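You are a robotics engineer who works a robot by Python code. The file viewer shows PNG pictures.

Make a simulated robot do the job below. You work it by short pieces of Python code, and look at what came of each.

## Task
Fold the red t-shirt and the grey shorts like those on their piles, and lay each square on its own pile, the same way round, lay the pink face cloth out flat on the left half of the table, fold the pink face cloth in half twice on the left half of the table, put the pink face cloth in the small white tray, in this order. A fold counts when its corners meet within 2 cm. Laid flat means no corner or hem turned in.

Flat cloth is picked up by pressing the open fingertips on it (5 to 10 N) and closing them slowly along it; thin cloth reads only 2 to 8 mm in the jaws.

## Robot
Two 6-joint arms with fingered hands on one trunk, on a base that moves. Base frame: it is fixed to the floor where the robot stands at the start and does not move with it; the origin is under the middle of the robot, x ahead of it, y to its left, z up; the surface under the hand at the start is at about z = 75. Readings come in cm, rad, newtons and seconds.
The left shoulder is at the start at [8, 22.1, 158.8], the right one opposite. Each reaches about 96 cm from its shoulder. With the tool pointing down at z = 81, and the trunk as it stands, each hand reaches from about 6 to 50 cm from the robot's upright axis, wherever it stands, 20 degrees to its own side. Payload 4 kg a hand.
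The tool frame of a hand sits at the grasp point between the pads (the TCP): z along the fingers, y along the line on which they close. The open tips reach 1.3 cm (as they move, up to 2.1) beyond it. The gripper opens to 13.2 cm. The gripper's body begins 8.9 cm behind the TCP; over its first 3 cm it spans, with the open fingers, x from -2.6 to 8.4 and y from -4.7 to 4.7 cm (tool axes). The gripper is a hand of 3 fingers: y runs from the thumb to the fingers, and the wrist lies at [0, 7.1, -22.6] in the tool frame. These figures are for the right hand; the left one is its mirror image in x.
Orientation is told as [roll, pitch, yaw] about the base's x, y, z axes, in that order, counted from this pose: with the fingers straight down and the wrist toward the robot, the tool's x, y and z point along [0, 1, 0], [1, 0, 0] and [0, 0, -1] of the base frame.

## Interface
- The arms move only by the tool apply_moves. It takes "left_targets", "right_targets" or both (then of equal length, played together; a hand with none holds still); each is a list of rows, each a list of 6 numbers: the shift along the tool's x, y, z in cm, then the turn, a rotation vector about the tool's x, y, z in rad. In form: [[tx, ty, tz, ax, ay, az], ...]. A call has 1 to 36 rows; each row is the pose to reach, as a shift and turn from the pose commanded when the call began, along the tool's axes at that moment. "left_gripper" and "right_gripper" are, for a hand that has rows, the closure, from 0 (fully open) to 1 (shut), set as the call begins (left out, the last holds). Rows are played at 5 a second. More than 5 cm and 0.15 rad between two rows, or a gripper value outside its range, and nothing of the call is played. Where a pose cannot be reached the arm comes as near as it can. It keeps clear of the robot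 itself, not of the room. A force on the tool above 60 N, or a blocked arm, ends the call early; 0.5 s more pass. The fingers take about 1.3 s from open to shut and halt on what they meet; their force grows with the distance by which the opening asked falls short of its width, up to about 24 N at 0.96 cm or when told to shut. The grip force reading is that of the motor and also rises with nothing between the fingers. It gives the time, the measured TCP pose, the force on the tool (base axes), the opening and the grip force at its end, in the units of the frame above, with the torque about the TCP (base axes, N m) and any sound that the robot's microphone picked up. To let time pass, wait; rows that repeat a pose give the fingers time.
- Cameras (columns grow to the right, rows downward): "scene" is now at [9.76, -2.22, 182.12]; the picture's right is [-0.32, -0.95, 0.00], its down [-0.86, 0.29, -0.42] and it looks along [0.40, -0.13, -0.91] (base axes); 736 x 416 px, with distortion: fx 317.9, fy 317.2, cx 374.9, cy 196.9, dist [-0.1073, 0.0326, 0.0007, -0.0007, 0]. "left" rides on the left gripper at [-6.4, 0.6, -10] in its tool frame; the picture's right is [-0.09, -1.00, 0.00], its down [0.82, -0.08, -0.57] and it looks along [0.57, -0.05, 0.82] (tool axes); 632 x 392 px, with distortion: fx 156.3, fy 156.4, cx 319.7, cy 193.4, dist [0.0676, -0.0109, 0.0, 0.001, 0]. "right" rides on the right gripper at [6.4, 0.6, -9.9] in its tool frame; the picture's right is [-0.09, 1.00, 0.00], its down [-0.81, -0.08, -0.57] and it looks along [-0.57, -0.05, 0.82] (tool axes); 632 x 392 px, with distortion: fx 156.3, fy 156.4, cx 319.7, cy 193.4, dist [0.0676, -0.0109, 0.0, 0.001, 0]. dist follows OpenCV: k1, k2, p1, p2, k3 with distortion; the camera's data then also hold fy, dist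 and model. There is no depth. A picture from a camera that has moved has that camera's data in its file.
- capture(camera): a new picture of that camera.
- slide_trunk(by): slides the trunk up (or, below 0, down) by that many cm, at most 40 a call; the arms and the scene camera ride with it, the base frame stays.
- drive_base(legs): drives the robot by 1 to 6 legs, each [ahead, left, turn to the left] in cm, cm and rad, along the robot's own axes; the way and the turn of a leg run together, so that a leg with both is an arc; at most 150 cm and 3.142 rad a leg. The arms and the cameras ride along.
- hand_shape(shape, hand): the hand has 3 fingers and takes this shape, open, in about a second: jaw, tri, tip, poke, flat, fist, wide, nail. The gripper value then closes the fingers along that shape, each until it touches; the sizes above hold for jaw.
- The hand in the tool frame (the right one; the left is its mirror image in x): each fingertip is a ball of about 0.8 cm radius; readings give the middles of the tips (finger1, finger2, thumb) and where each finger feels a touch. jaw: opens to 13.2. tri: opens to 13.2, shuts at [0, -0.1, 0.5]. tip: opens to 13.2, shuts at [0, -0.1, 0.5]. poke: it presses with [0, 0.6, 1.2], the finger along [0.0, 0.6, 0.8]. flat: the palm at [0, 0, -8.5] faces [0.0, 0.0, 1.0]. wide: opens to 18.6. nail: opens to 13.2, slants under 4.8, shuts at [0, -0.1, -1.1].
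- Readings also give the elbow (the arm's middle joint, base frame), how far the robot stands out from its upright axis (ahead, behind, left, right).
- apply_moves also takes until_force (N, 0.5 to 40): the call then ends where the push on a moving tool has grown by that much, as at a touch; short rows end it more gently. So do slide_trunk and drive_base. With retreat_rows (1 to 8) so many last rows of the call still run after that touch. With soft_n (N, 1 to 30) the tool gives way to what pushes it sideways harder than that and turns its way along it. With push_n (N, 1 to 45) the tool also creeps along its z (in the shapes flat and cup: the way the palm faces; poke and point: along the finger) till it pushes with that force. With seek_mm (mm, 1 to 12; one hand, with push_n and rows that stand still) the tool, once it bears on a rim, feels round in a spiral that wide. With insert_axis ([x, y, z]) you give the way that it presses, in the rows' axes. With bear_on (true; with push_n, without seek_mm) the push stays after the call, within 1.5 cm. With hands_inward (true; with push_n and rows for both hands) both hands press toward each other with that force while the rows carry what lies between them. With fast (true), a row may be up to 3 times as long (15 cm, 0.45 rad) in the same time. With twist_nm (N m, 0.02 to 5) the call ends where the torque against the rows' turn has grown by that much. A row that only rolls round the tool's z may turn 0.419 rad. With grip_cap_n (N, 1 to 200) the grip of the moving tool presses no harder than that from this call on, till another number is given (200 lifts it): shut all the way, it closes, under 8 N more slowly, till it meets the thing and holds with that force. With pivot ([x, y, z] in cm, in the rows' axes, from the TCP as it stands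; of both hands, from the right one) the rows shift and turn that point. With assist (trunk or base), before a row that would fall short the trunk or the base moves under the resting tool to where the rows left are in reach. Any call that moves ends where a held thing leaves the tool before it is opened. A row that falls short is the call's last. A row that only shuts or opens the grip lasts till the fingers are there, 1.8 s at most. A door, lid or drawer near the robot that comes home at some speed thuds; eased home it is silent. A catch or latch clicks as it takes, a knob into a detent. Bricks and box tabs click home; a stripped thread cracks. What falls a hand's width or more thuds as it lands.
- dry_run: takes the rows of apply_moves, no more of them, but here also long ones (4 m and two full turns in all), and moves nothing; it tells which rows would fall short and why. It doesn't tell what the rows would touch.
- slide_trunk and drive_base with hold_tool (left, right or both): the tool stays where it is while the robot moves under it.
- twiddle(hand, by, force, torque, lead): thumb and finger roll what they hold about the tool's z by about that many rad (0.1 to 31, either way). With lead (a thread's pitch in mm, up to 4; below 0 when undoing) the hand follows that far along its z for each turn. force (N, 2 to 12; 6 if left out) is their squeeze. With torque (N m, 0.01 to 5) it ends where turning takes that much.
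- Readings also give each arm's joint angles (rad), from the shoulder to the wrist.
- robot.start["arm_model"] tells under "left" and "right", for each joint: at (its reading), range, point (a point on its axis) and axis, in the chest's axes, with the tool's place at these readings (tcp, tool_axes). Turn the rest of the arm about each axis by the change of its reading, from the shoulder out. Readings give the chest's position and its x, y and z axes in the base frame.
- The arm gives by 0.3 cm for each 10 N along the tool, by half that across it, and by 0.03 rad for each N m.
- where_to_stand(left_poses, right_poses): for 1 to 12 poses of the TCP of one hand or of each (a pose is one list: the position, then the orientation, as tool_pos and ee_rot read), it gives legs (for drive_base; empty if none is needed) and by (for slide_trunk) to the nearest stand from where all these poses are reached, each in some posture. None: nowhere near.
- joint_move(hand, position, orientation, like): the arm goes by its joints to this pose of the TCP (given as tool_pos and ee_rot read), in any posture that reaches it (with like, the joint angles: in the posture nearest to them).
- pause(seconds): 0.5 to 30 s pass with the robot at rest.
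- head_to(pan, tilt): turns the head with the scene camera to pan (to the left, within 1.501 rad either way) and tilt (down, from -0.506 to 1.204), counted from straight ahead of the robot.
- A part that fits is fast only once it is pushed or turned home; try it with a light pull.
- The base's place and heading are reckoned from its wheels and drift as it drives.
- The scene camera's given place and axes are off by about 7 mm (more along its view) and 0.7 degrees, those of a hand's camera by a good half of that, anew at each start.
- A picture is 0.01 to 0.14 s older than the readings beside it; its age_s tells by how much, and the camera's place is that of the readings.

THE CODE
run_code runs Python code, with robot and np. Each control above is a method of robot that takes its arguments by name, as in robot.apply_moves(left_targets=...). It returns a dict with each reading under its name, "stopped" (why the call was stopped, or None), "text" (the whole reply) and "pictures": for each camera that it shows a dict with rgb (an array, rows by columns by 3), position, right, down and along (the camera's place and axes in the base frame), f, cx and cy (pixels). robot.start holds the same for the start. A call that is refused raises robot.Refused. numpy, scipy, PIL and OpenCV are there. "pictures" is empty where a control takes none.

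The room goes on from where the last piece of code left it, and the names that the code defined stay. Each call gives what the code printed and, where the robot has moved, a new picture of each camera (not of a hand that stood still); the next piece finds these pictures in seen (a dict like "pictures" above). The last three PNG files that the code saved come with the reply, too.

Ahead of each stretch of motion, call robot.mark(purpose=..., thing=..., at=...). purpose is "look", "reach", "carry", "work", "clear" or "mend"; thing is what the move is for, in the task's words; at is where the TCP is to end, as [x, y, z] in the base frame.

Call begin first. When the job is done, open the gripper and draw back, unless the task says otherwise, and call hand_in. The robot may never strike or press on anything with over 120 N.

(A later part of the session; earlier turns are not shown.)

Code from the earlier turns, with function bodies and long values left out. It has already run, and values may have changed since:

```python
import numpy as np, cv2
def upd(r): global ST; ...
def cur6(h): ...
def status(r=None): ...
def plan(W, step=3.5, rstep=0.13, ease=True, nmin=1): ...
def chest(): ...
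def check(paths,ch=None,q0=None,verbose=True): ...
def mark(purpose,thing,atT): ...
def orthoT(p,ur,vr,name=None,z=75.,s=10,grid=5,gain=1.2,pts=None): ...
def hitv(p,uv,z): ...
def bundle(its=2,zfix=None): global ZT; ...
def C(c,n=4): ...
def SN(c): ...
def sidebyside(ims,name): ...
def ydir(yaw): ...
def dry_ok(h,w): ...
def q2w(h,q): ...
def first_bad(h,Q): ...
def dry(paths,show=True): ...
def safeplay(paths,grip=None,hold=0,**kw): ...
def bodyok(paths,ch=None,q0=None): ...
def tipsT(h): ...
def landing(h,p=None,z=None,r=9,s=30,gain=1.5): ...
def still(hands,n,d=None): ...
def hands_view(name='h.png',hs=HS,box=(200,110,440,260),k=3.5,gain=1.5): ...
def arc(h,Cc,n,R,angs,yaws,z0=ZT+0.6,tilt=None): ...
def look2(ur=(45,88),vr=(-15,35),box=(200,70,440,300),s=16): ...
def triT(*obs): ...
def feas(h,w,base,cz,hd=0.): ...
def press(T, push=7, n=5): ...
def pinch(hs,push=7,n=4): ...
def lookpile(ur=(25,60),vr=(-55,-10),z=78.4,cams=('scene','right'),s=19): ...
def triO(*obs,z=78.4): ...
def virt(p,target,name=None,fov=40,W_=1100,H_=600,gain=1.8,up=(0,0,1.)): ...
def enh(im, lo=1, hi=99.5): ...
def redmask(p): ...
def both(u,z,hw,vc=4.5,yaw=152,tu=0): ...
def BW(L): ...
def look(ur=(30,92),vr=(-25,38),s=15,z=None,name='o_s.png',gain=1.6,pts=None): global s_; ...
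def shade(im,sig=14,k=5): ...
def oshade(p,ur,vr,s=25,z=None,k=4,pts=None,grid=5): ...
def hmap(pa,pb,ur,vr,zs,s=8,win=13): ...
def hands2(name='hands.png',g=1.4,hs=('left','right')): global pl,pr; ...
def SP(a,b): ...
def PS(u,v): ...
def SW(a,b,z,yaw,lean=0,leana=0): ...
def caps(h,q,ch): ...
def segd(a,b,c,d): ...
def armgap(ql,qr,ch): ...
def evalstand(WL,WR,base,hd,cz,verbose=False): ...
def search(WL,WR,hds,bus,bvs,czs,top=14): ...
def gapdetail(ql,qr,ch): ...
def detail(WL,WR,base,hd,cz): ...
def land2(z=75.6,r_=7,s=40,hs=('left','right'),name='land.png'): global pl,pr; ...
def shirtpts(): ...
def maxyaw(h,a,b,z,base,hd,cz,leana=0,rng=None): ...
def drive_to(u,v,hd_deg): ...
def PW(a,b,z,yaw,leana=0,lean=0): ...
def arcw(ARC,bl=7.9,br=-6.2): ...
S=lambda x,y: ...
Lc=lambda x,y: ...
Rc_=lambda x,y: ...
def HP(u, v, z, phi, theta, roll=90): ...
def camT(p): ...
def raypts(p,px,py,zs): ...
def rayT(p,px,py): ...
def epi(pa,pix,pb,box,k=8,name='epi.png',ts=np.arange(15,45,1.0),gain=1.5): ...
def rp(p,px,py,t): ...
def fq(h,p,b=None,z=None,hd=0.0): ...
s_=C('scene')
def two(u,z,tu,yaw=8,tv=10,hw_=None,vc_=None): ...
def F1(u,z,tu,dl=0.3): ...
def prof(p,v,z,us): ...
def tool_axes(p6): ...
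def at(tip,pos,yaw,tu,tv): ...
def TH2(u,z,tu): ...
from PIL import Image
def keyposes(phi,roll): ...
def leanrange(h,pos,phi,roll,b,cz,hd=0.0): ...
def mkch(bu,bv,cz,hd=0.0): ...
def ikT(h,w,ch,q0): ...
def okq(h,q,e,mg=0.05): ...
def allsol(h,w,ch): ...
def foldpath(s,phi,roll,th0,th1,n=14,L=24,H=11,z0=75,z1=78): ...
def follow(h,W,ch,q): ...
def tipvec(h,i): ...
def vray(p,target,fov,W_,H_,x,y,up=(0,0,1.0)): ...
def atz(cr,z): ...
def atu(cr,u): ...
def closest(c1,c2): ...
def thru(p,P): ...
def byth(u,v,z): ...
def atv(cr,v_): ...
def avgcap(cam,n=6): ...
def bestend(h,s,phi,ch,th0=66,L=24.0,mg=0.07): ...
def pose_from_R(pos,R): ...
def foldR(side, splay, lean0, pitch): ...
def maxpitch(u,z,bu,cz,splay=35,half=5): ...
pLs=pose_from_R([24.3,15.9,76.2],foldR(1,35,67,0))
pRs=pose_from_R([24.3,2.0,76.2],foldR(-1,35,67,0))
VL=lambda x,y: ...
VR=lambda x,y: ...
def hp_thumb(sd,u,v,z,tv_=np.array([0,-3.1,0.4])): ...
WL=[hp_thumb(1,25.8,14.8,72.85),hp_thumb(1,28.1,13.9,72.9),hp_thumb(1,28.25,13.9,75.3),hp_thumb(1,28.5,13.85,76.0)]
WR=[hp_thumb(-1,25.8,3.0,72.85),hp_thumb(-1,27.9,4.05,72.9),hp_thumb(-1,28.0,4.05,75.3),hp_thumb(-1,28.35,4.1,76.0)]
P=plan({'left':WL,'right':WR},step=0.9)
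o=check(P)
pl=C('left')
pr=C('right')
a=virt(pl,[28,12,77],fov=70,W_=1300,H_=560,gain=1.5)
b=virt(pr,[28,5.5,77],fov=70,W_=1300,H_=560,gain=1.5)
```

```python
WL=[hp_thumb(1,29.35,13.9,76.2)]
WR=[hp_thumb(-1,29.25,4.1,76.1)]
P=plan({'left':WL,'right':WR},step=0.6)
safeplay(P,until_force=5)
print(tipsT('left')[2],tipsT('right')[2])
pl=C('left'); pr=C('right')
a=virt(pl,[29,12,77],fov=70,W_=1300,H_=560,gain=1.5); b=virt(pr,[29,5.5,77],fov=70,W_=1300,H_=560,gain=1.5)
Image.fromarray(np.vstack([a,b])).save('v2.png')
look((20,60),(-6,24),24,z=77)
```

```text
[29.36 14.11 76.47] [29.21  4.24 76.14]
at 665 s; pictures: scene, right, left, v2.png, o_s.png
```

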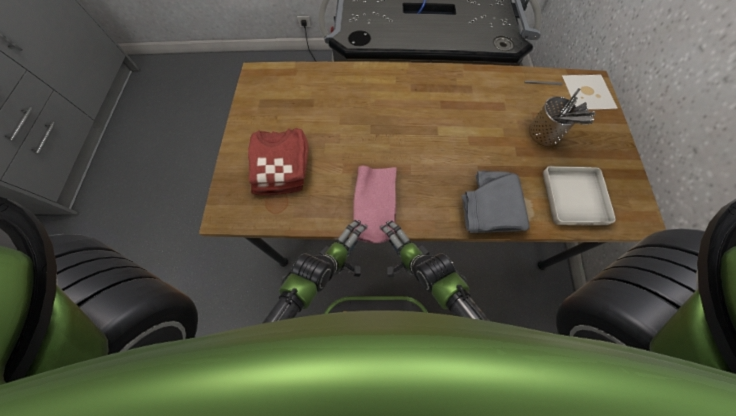

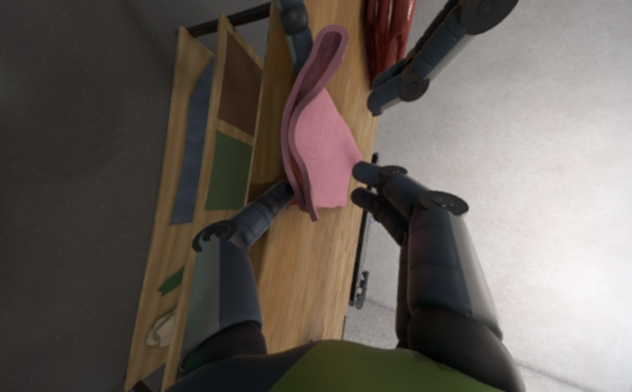

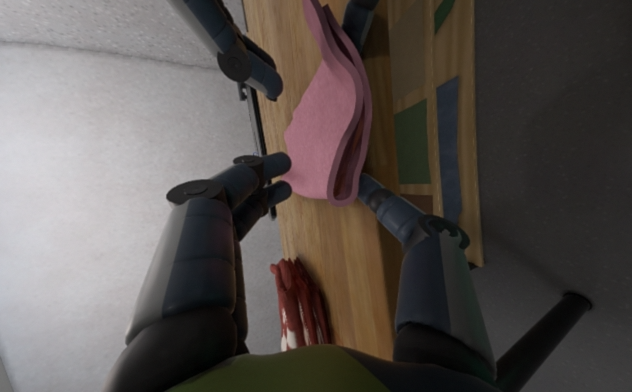

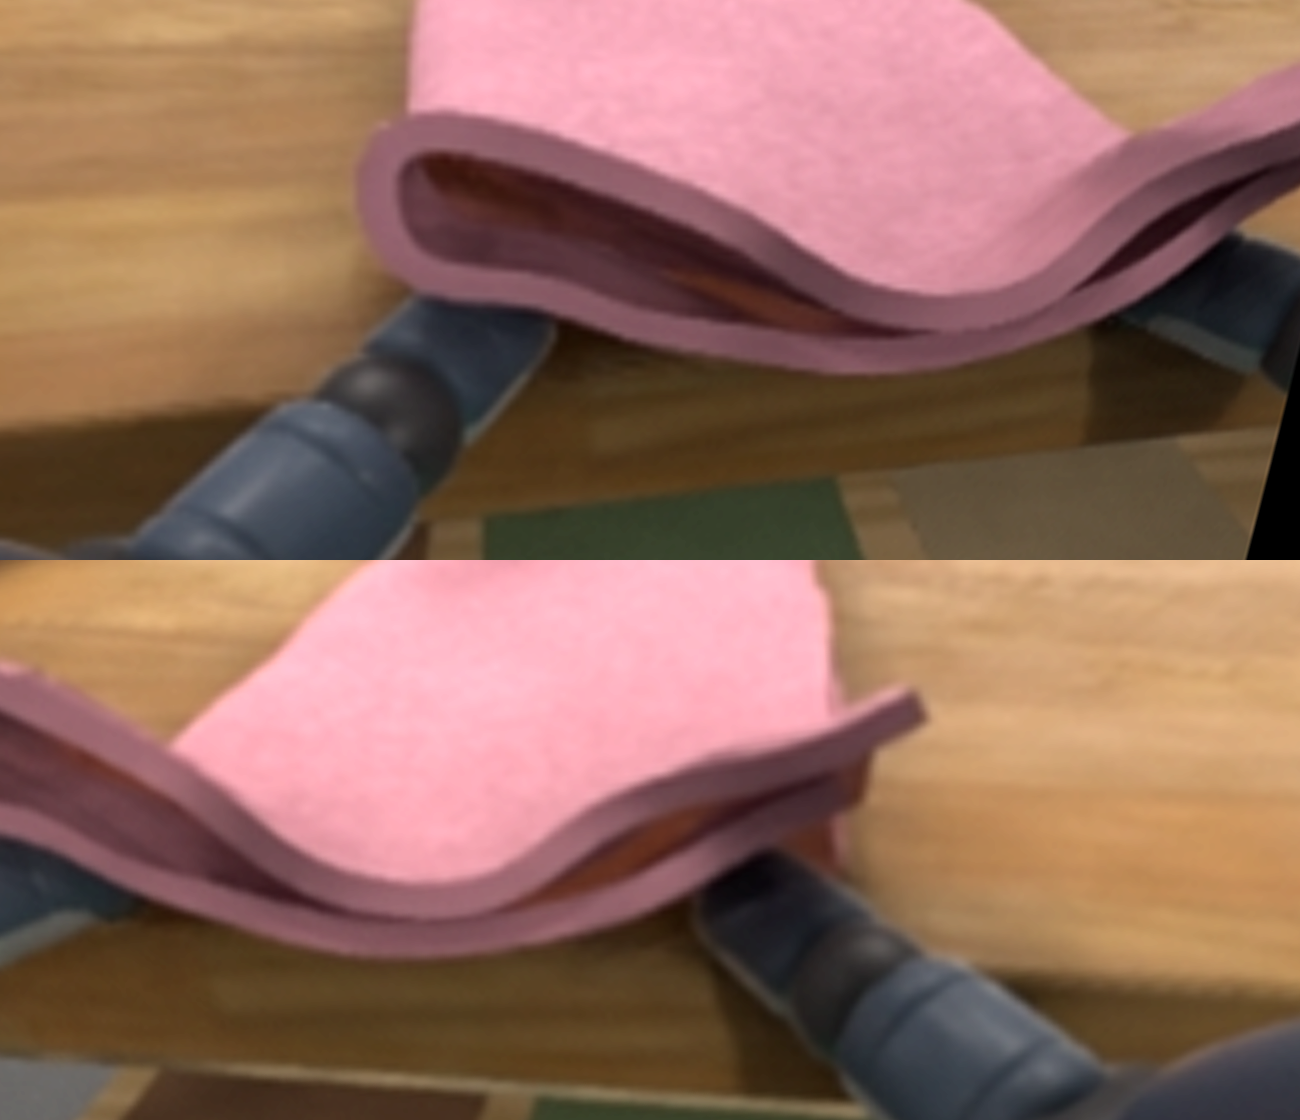

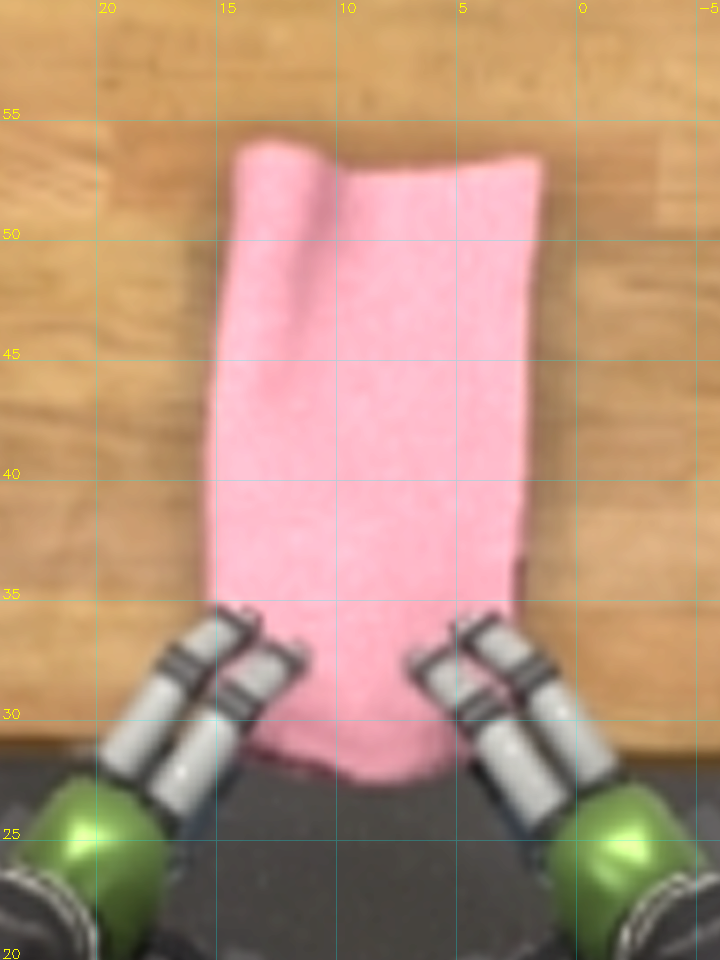

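```python
rows=[[0,-0.4*(i+1),0.05*(i+1),0,0,0] for i in range(4)]+[[0,-1.6,0.2,0,0,0]]*3
r=robot.apply_moves(left_targets=rows,right_targets=rows,left_gripper=1.0,right_gripper=1.0,grip_cap_n=7.5); upd(r)
z6=[[0,0,0,0,0,0]]
r=robot.apply_moves(left_targets=z6,right_targets=z6,left_gripper=1.0,right_gripper=1.0,grip_cap_n=200); upd(r)
status(); print(tipsT('left'),tipsT('right'))
pl=C('left'); pr=C('right')
a=virt(pl,[29,12,77.5],fov=70,W_=1300,H_=560,gain=1.5); b=virt(pr,[29,5.5,77.5],fov=70,W_=1300,H_=560,gain=1.5)
Image.fromarray(np.vstack([a,b])).save('v2.png')
look((20,60),(-6,24),24,z=77)
```

```text
t 667.9 stopped None base [-6.5  8.3] -0.288 chest z 146.22
  left [ 29.5  13.6  77.9 -34.4  54.8 -37.8] F [ 0.9 -0.2  0.5] w 0.0 gf 24.0 q [-0.46 -0.49  1.62  0.11 -0.67 -0.21]
  right [29.6  4.3 77.6 35.  54.9 38.5] F [-0.1  0.6 -0.2] w 0.0 gf 23.7 q [-0.52 -0.48  1.6   0.07 -0.66 -0.14]
[[29.49 12.26 78.19]
 [30.79 14.17 78.21]
 [29.48 13.6  76.76]] [[29.64  5.87 78.31]
 [31.02  3.77 78.12]
 [29.71  4.44 76.62]]
at 670 s; pictures: scene, right, left, v2.png, o_s.png
```

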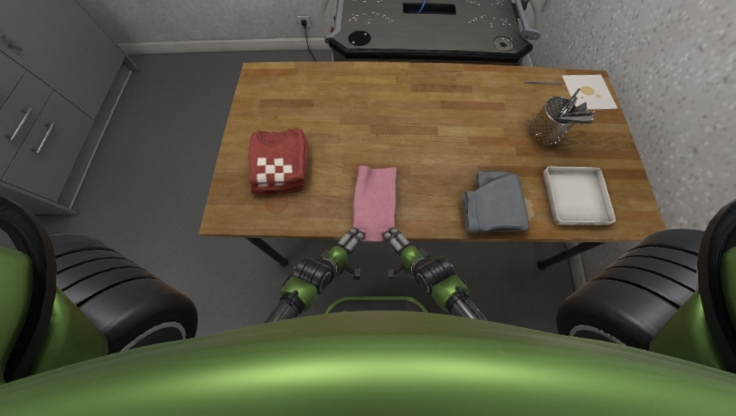

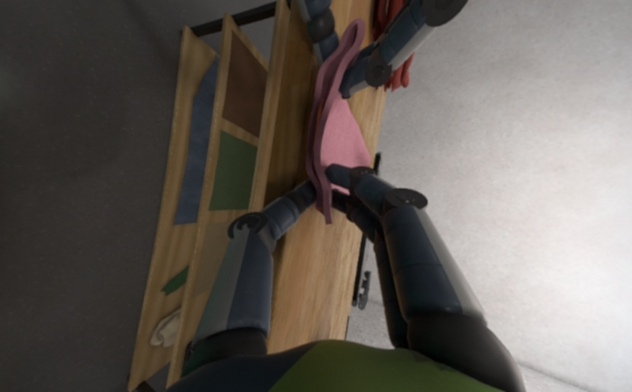

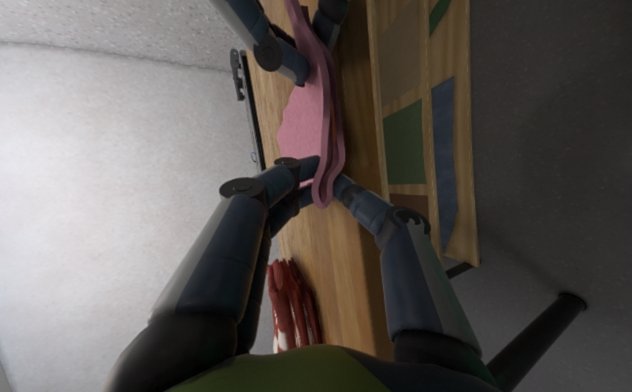

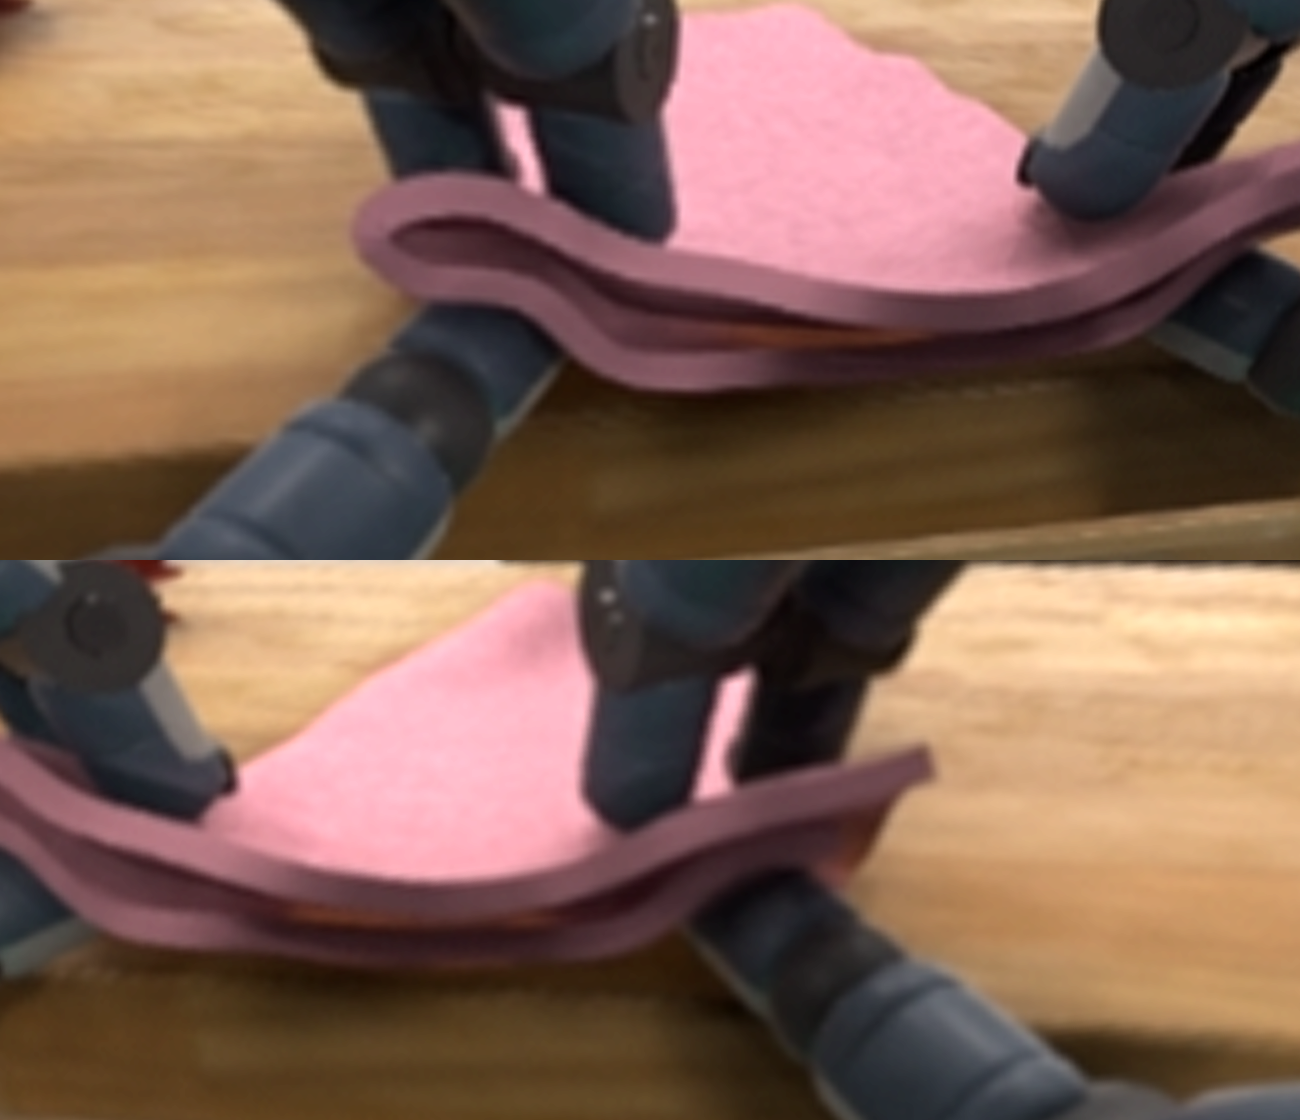

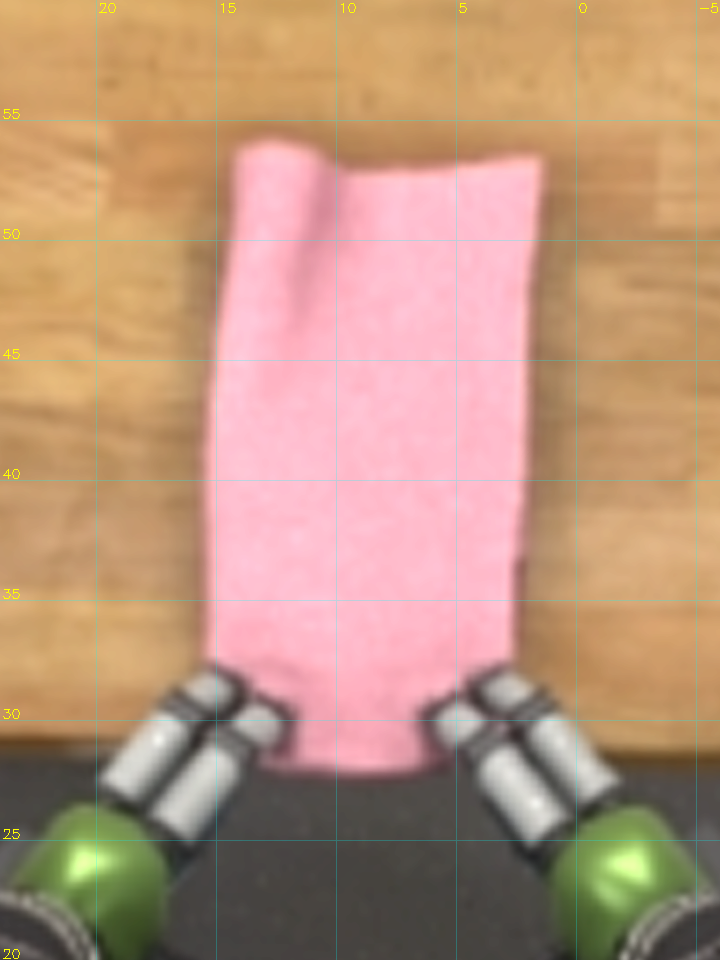

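```python
cL=cur6('left'); cR=cur6('right')
def FW(sd,u,z,pt,dv=0.0):
    v=(cL[1] if sd>0 else cR[1])+dv
    return pose_from_R([u,v,z],foldR(sd,35,67,pt))
keys=[(31,80.5,9,0),(34.3,84,24,-0.15),(38.8,85.2,39,-0.3)]
mark('work','pink face cloth, second fold',[51.5,4,79])
P=plan({'left':[FW(1,*k) for k in keys],'right':[FW(-1,*k) for k in keys]},step=1.4,rstep=0.08)
o=check(P); print(min(gapdetail(a,b,chest())[0][0] for a,b in zip(o['left'][0],o['right'][0])))
safeplay(P)
status()
look((20,60),(-6,24),24,z=76)
hands2()
```

```text
chk left n 11 err 0.02 margin [1.42 0.66 0.73 2.54 0.16 2.68] maxdq [0.04 0.07 0.05 0.04 0.14 0.05] |q5|min 0.67 elbow zmin 109 qend [-0.2  -0.05  1.67  0.33 -1.84 -0.27]
 chk right n 11 err 0.02 margin [1.38 0.67 0.73 2.53 0.17 2.71] maxdq [0.04 0.07 0.06 0.04 0.14 0.05] |q5|min 0.66 elbow zmin 109 qend [-0.2  -0.05  1.67  0.33 -1.84 -0.27]
3.7
t 673.8 stopped None base [-6.5  8.3] -0.288 chest z 146.11
  left [ 39.1  13.3  85.2 -22.5  21.1 -33.2] F [-0.1 -0.5 -0.2] w 0.0 gf 23.8 q [-0.19 -0.05  1.66  0.33 -1.83 -0.29]
  right [39.   4.1 85.  22.1 20.9 32.3] F [0.1 1.1 0.3] w 0.0 gf 23.6 q [-0.21 -0.05  1.67  0.32 -1.83 -0.26]
at 674 s; pictures: scene, right, left, o_s.png, hands.png
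```

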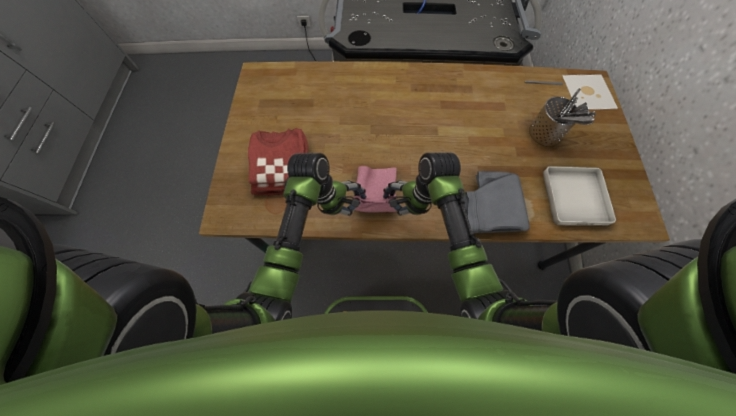

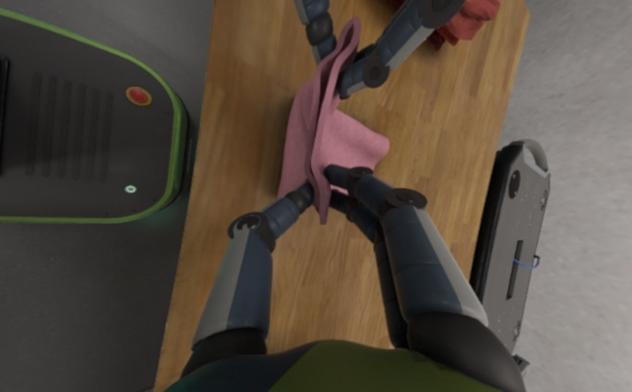

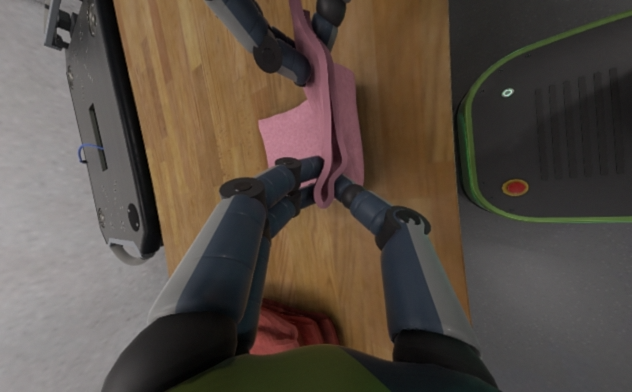

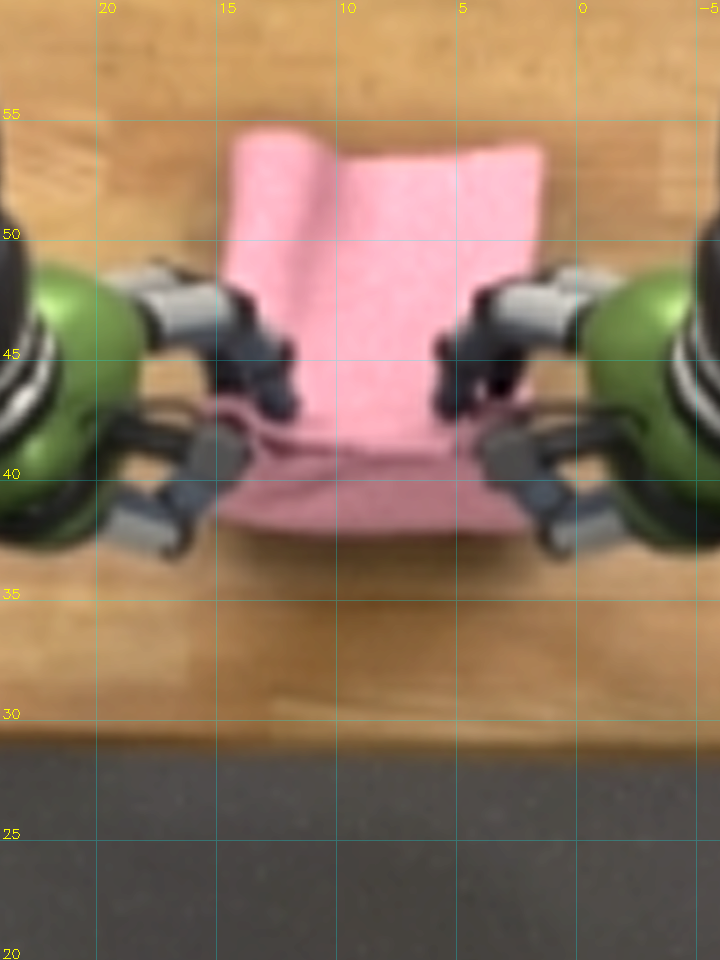

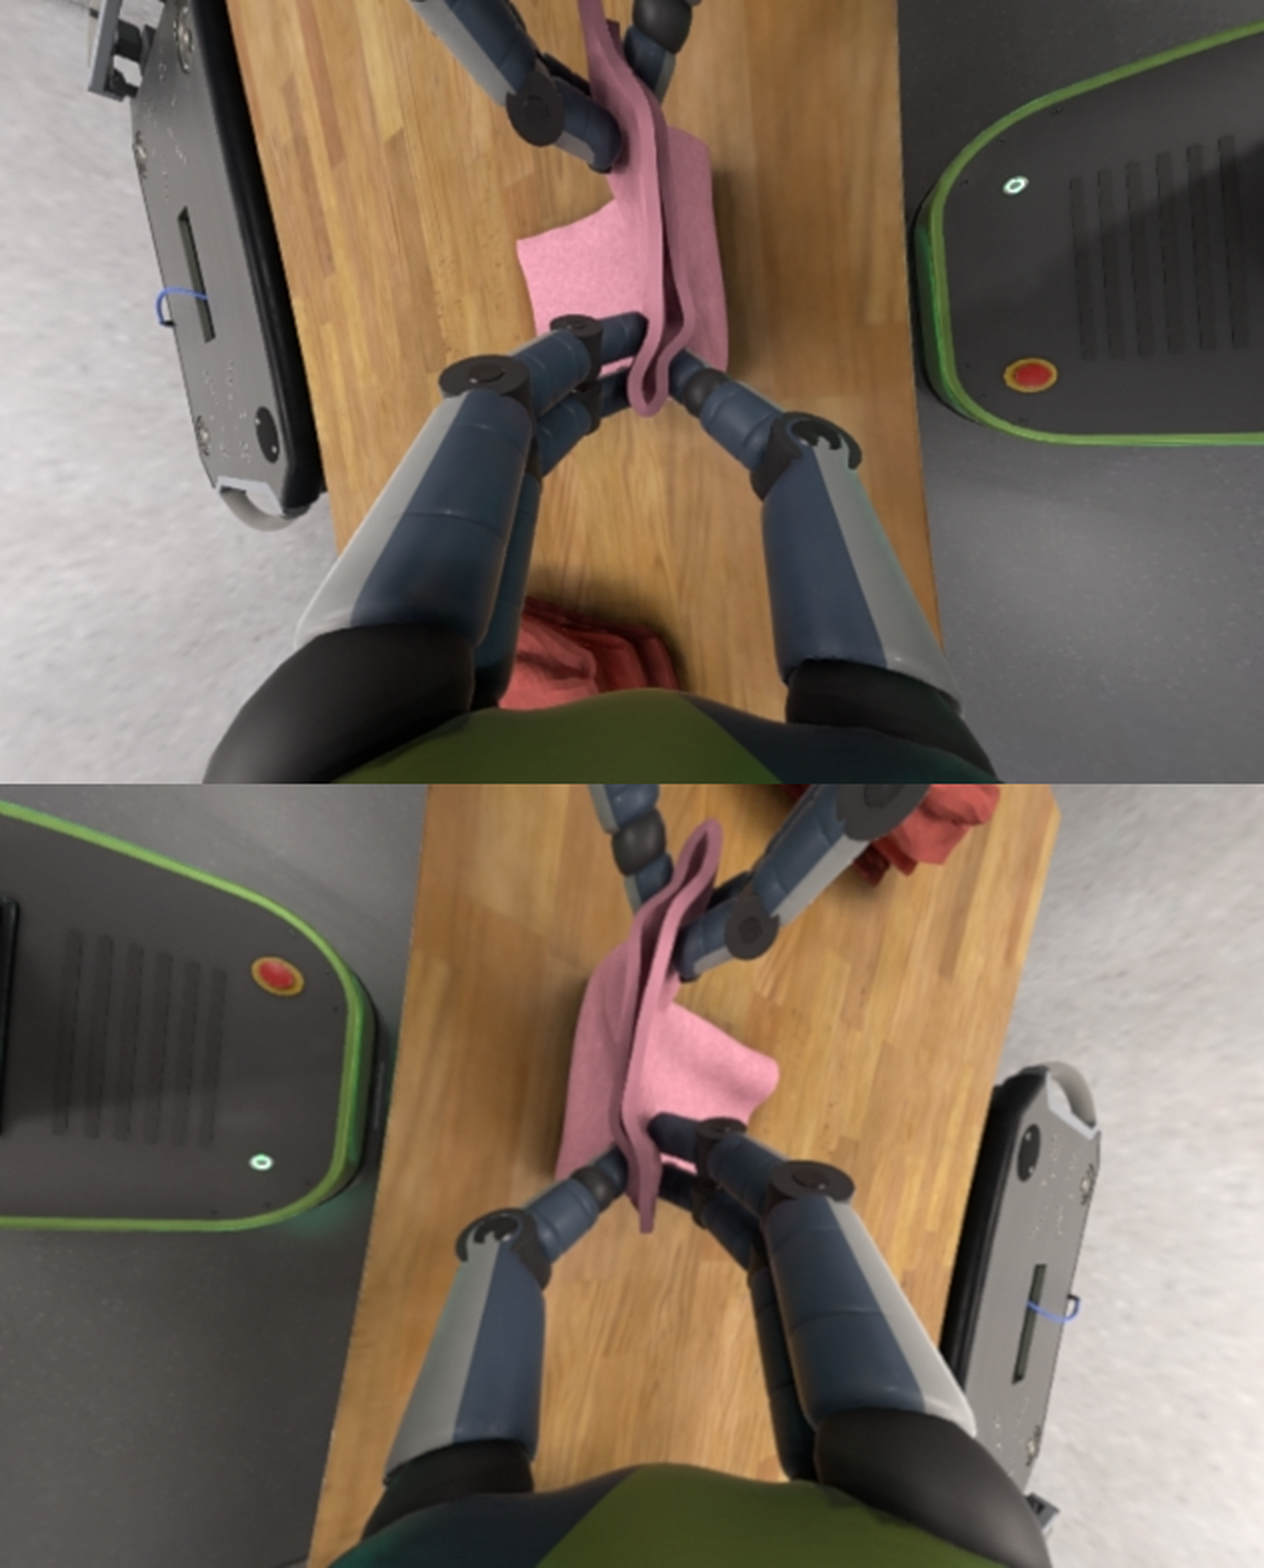

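```python
drive_to(1.6,8.3,0)
status()
def FW2(sd,u,z,pt,v): return pose_from_R([u,v,z],foldR(sd,35,67,pt))
WL=[FW2(1,49.3,83.0,50,13.15),FW2(1,50.6,81.0,61,13.05)]
WR=[FW2(-1,49.3,82.4,50,3.9),FW2(-1,50.8,80.1,61,3.8)]
P=plan({'left':WL,'right':WR},step=1.0,rstep=0.07)
o=check(P); print(min(gapdetail(a,b,chest())[0][0] for a,b in zip(o['left'][0],o['right'][0])))
safeplay(P)
status()
look((32,62),(-6,24),30,z=76.5)
hands2()
```

```text
leg [ 7.85 -0.31 -0.  ]
t 675.7 stopped None base [1. 8.] -0.286 chest z 146.04
  left [ 46.8  12.9  85.2 -22.6  21.1 -33.2] F [-0.2 -1.2 -0.4] w 0.0 gf 24.2 q [-0.19 -0.05  1.66  0.33 -1.83 -0.29]
  right [46.6  3.6 85.2 22.  21.1 32.4] F [-0.5  1.7  0.2] w 0.0 gf 23.7 q [-0.21 -0.05  1.67  0.32 -1.83 -0.26]
 chk left n 9 err 0.02 margin [1.68 1.12 0.91 2.48 0.01 2.72] maxdq [0.01 0.06 0.11 0.01 0.03 0.01] |q5|min 1.83 elbow zmin 108 qend [-0.14  0.31  1.08  0.39 -2.   -0.27]
 chk right n 9 err 0.02 margin [1.66 1.12 0.91 2.48 0.05 2.72] maxdq [0.01 0.06 0.12 0.01 0.02 0.01] |q5|min 1.83 elbow zmin 109 qend [-0.16  0.33  1.02  0.39 -1.96 -0.28]
3.7
t 678.1 stopped None base [1. 8.] -0.286 chest z 146.13
  left [ 50.6  13.   81.  -15.7   1.4 -32.1] F [ 0.3 -2.3 -0.3] w 0.0 gf 24.2 q [-0.14  0.31  1.07  0.39 -1.98 -0.28]
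  right [51.   3.8 79.9 15.6  1.6 32. ] F [-0.4  1.2  0.1] w 0.0 gf 23.9 q [-0.16  0.33  1.01  0.39 -1.94 -0.28]
at 678 s; pictures: scene, right, left, o_s.png, hands.png
```

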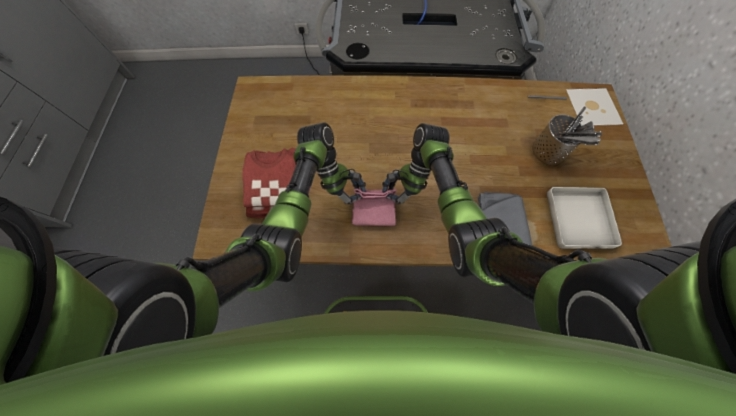

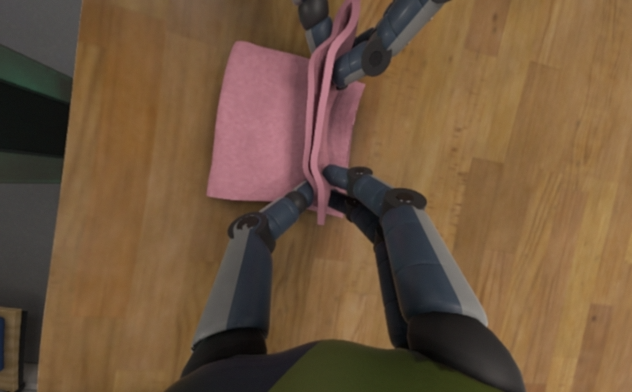

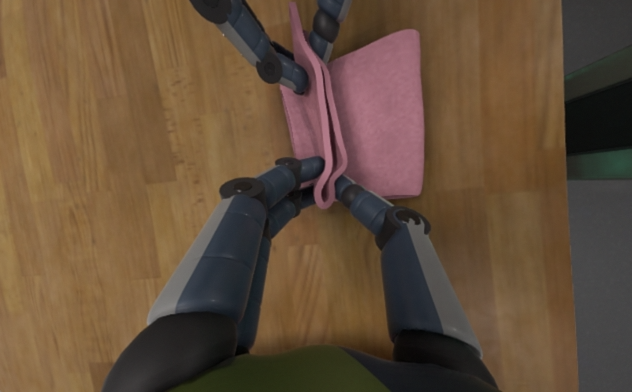

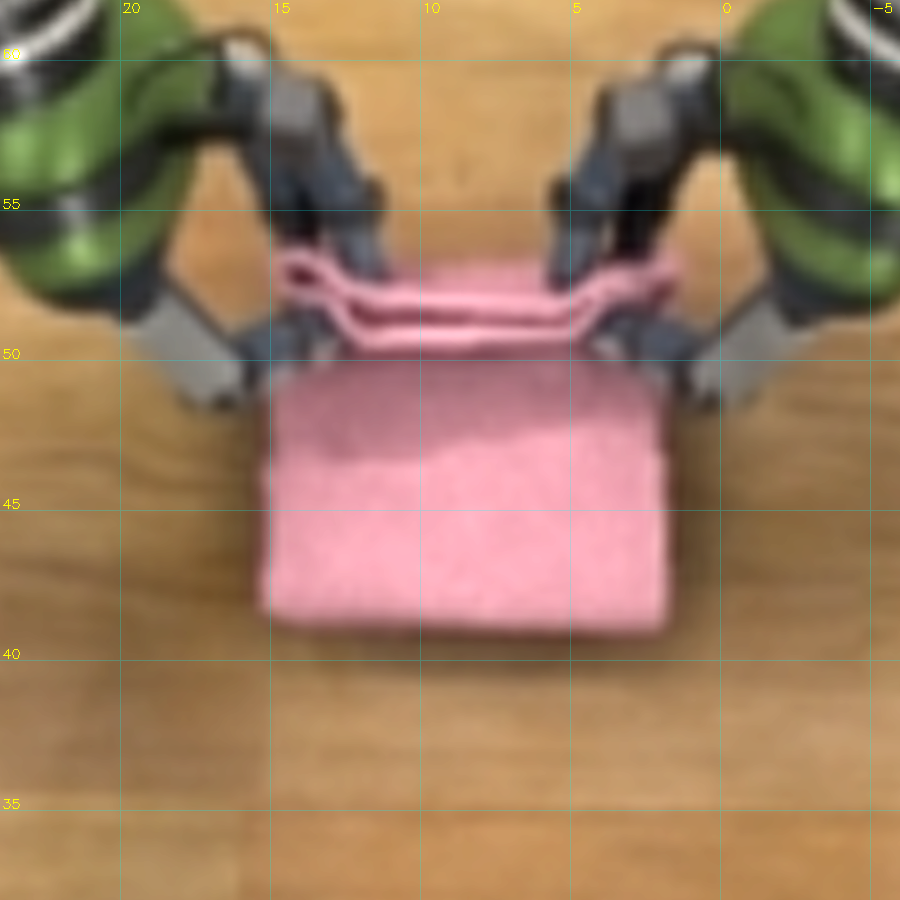

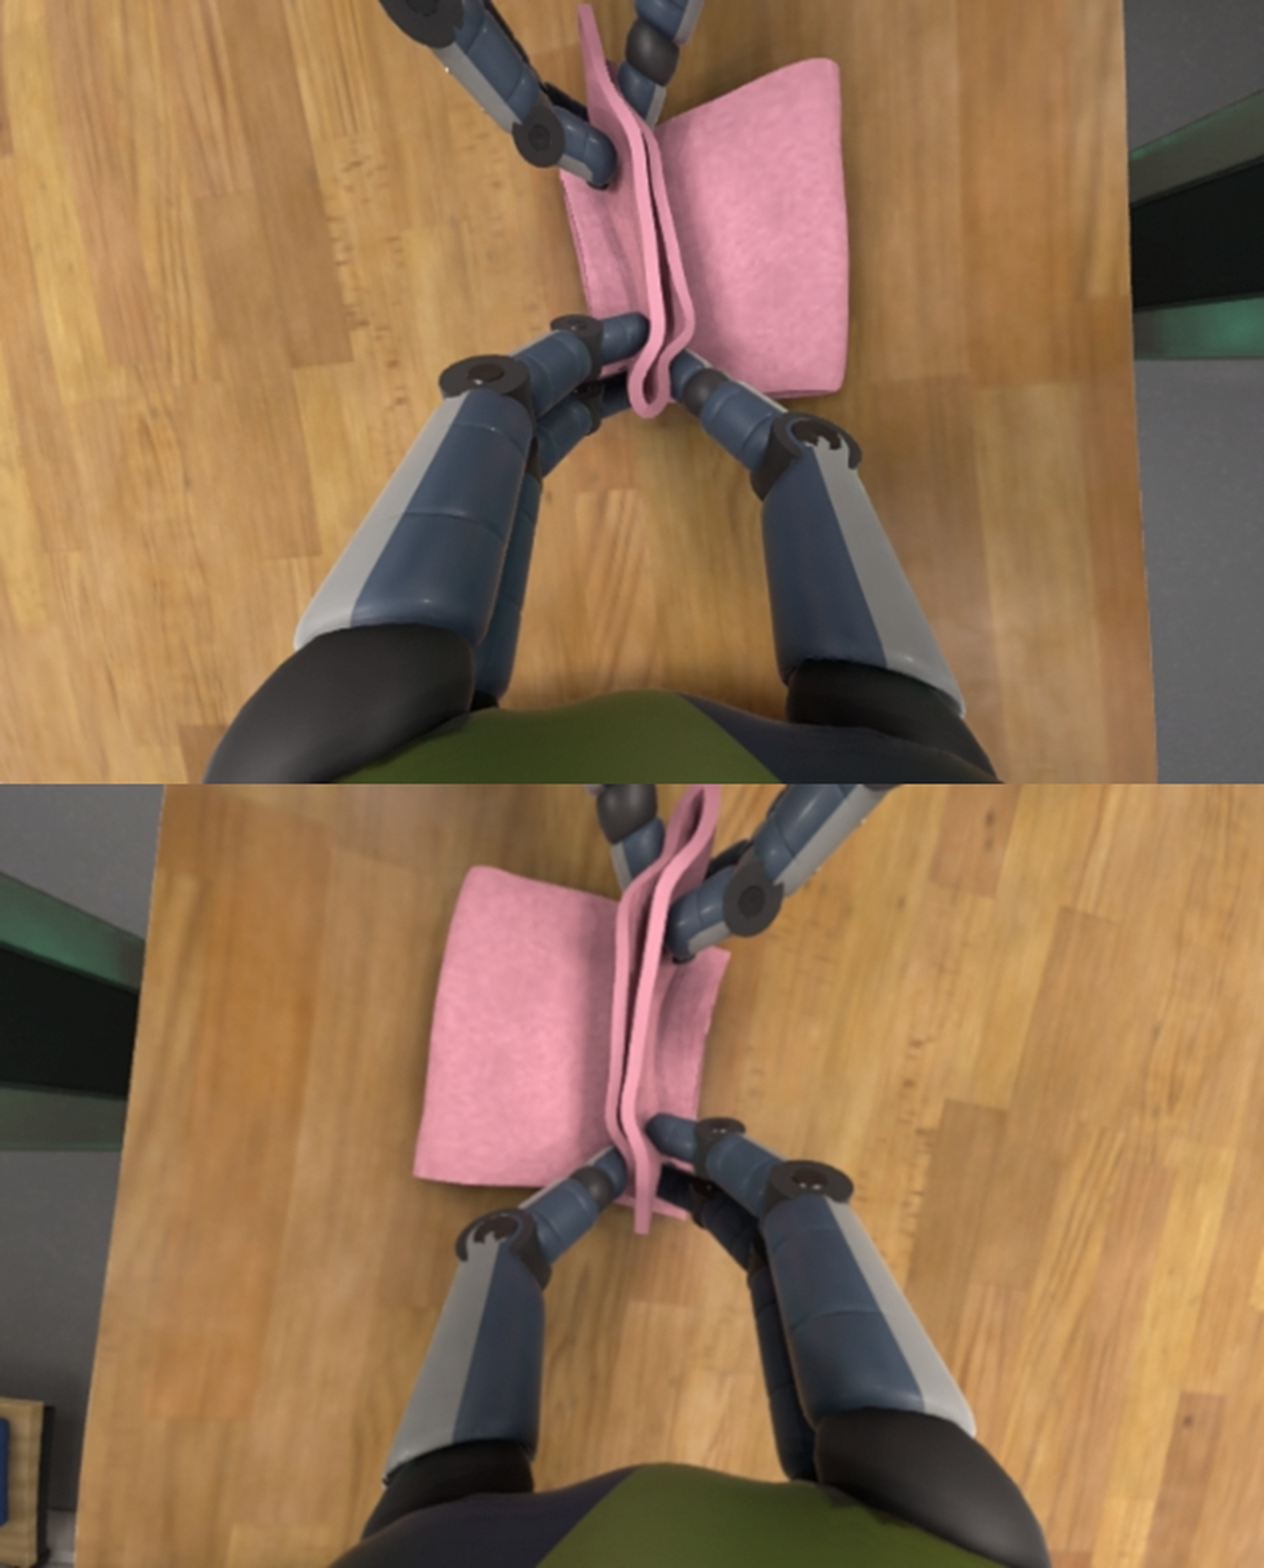

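```python
pl=avgcap('left',4); pr=avgcap('right',4); ps=avgcap('scene',4)
print(camT(pl),camT(pr),camT(ps))
a=orthoT(pl,(38,58),(-3,19),z=77,s=34,grid=2,gain=1.3)
b=orthoT(pr,(38,58),(-3,19),z=77,s=34,grid=2,gain=1.3)
sidebyside([a,b],'ends.png')
orthoT(ps,(38,58),(-3,19),z=77,s=34,grid=2,gain=1.3,name='o_s.png');
print(tipsT('left'),tipsT('right'))
```

```text
[49.41 13.22 92.62] [48.91  3.69 92.08] [ 10.24   8.18 170.65]
[[50.81 11.64 81.18]
 [51.38 13.62 80.02]
 [49.62 12.96 80.41]] [[51.46  5.21 80.2 ]
 [51.99  3.3  78.96]
 [50.13  3.94 79.35]]
at 678 s; pictures: ends.png, o_s.png
```

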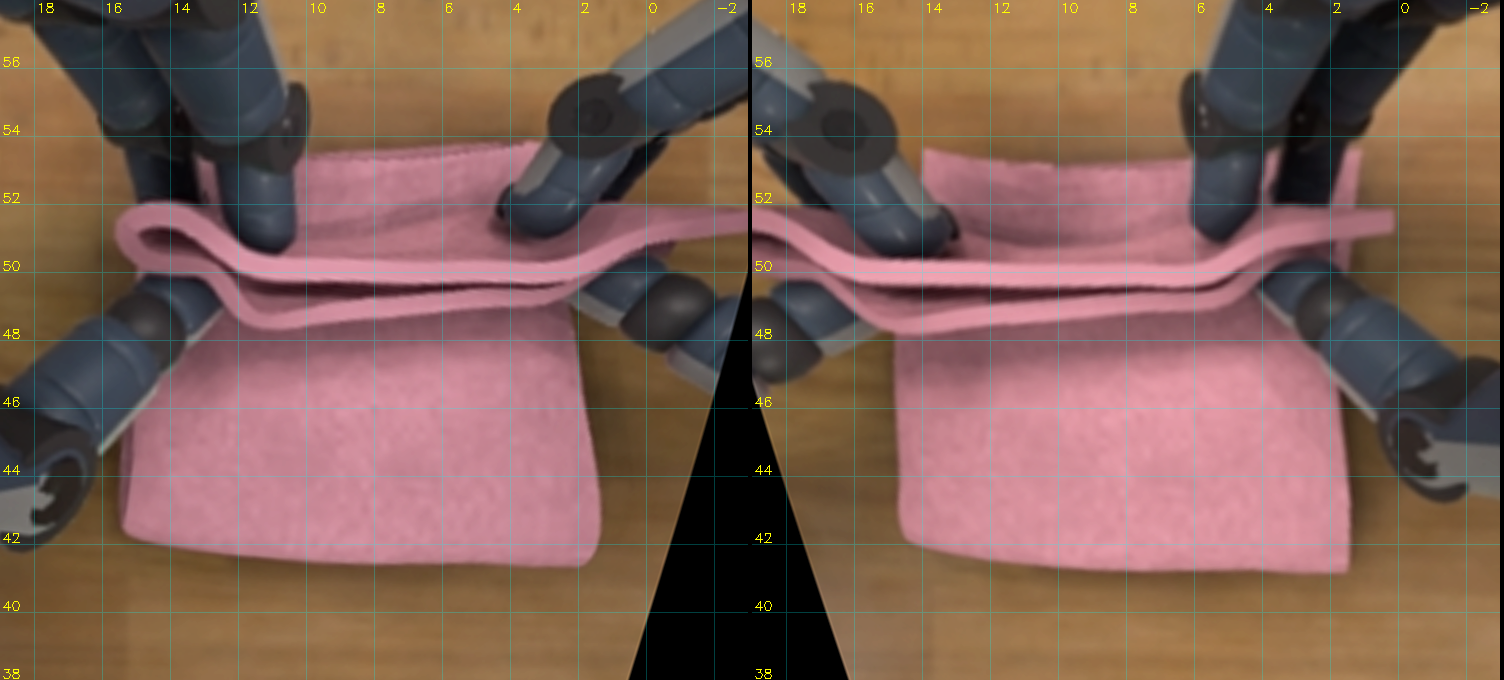

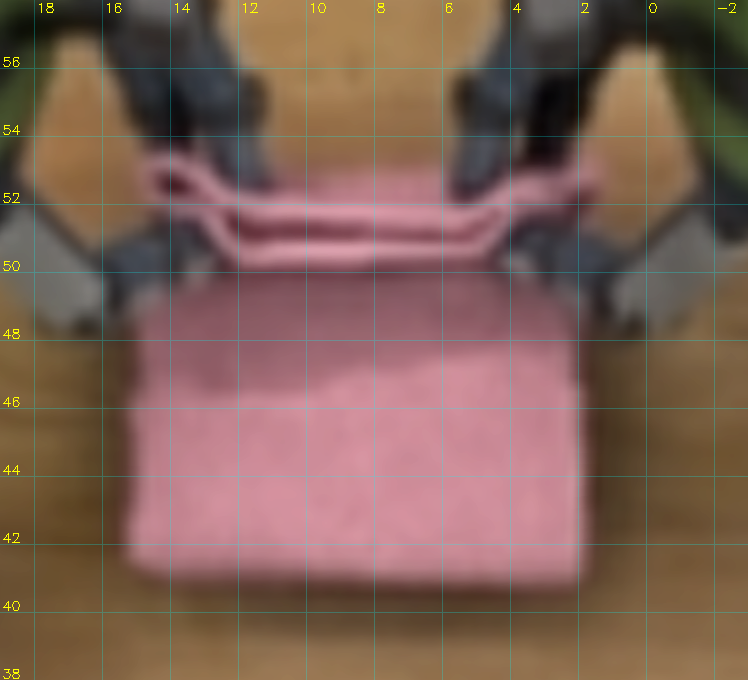

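```python
mark('mend','pink face cloth, second fold',[50,3.7,80])
WL=[FW2(1,48.0,83.2,50,13.05),FW2(1,45.0,85.3,39,13.0)]
WR=[FW2(-1,48.3,82.6,50,3.75),FW2(-1,45.3,85.1,39,3.7)]
P=plan({'left':WL,'right':WR},step=1.3,rstep=0.08)
o=check(P); safeplay(P)
pl=C('left'); pr=C('right')
a=orthoT(pl,(36,58),(-3,19),z=77,s=30,grid=2,gain=1.3); b=orthoT(pr,(36,58),(-3,19),z=77,s=30,grid=2,gain=1.3)
sidebyside([a,b],'ends0.png')
WL=[FW2(1,47.6,82.9,49,12.95),FW2(1,49.3,81.1,58,12.95)]
WR=[FW2(-1,48.0,82.6,49,3.65),FW2(-1,50.2,80.2,58,3.65)]
mark('work','pink face cloth, second fold',[50.2,3.65,80.2])
P=plan({'left':WL,'right':WR},step=1.0,rstep=0.07)
o=check(P); safeplay(P)
status()
pl=C('left'); pr=C('right'); ps=C('scene')
a=orthoT(pl,(38,58),(-3,19),z=77,s=34,grid=2,gain=1.3); b=orthoT(pr,(38,58),(-3,19),z=77,s=34,grid=2,gain=1.3)
sidebyside([a,b],'ends.png')
orthoT(ps,(38,58),(-3,19),z=77,s=34,grid=2,gain=1.3,name='o_s.png');
```

```text
chk left n 8 err 0.01 margin [1.67 1.05 0.83 2.48 0.01 2.73] maxdq [0.01 0.07 0.12 0.01 0.03 0.01] |q5|min 1.85 elbow zmin 108 qend [-0.2  -0.1   1.73  0.33 -1.85 -0.26]
 chk right n 8 err 0.01 margin [1.65 1.07 0.85 2.47 0.05 2.73] maxdq [0.01 0.07 0.13 0.01 0.03 0.01] |q5|min 1.84 elbow zmin 108 qend [-0.21 -0.09  1.71  0.33 -1.84 -0.25]
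 chk left n 9 err 0.02 margin [1.67 1.08 0.87 2.48 0.03 2.74] maxdq [0.01 0.05 0.08 0.01 0.02 0.  ] |q5|min 1.84 elbow zmin 108 qend [-0.15  0.23  1.2   0.38 -1.98 -0.27]
 chk right n 9 err 0.01 margin [1.66 1.09 0.88 2.48 0.07 2.72] maxdq [0.01 0.05 0.1  0.01 0.02 0.01] |q5|min 1.84 elbow zmin 109 qend [-0.16  0.27  1.11  0.38 -1.94 -0.28]
t 682.3 stopped None base [1. 8.] -0.286 chest z 146.1
  left [ 49.2  12.9  81.2 -16.4   4.3 -32. ] F [ 0.3 -2.9  0.1] w 0.0 gf 23.8 q [-0.15  0.22  1.21  0.39 -1.98 -0.26]
  right [50.2  3.8 79.9 16.5  4.2 32. ] F [0.7 2.3 0.1] w 0.0 gf 24.5 q [-0.16  0.27  1.11  0.38 -1.93 -0.28]
at 682 s; pictures: scene, right, left, ends0.png, ends.png, o_s.png
```

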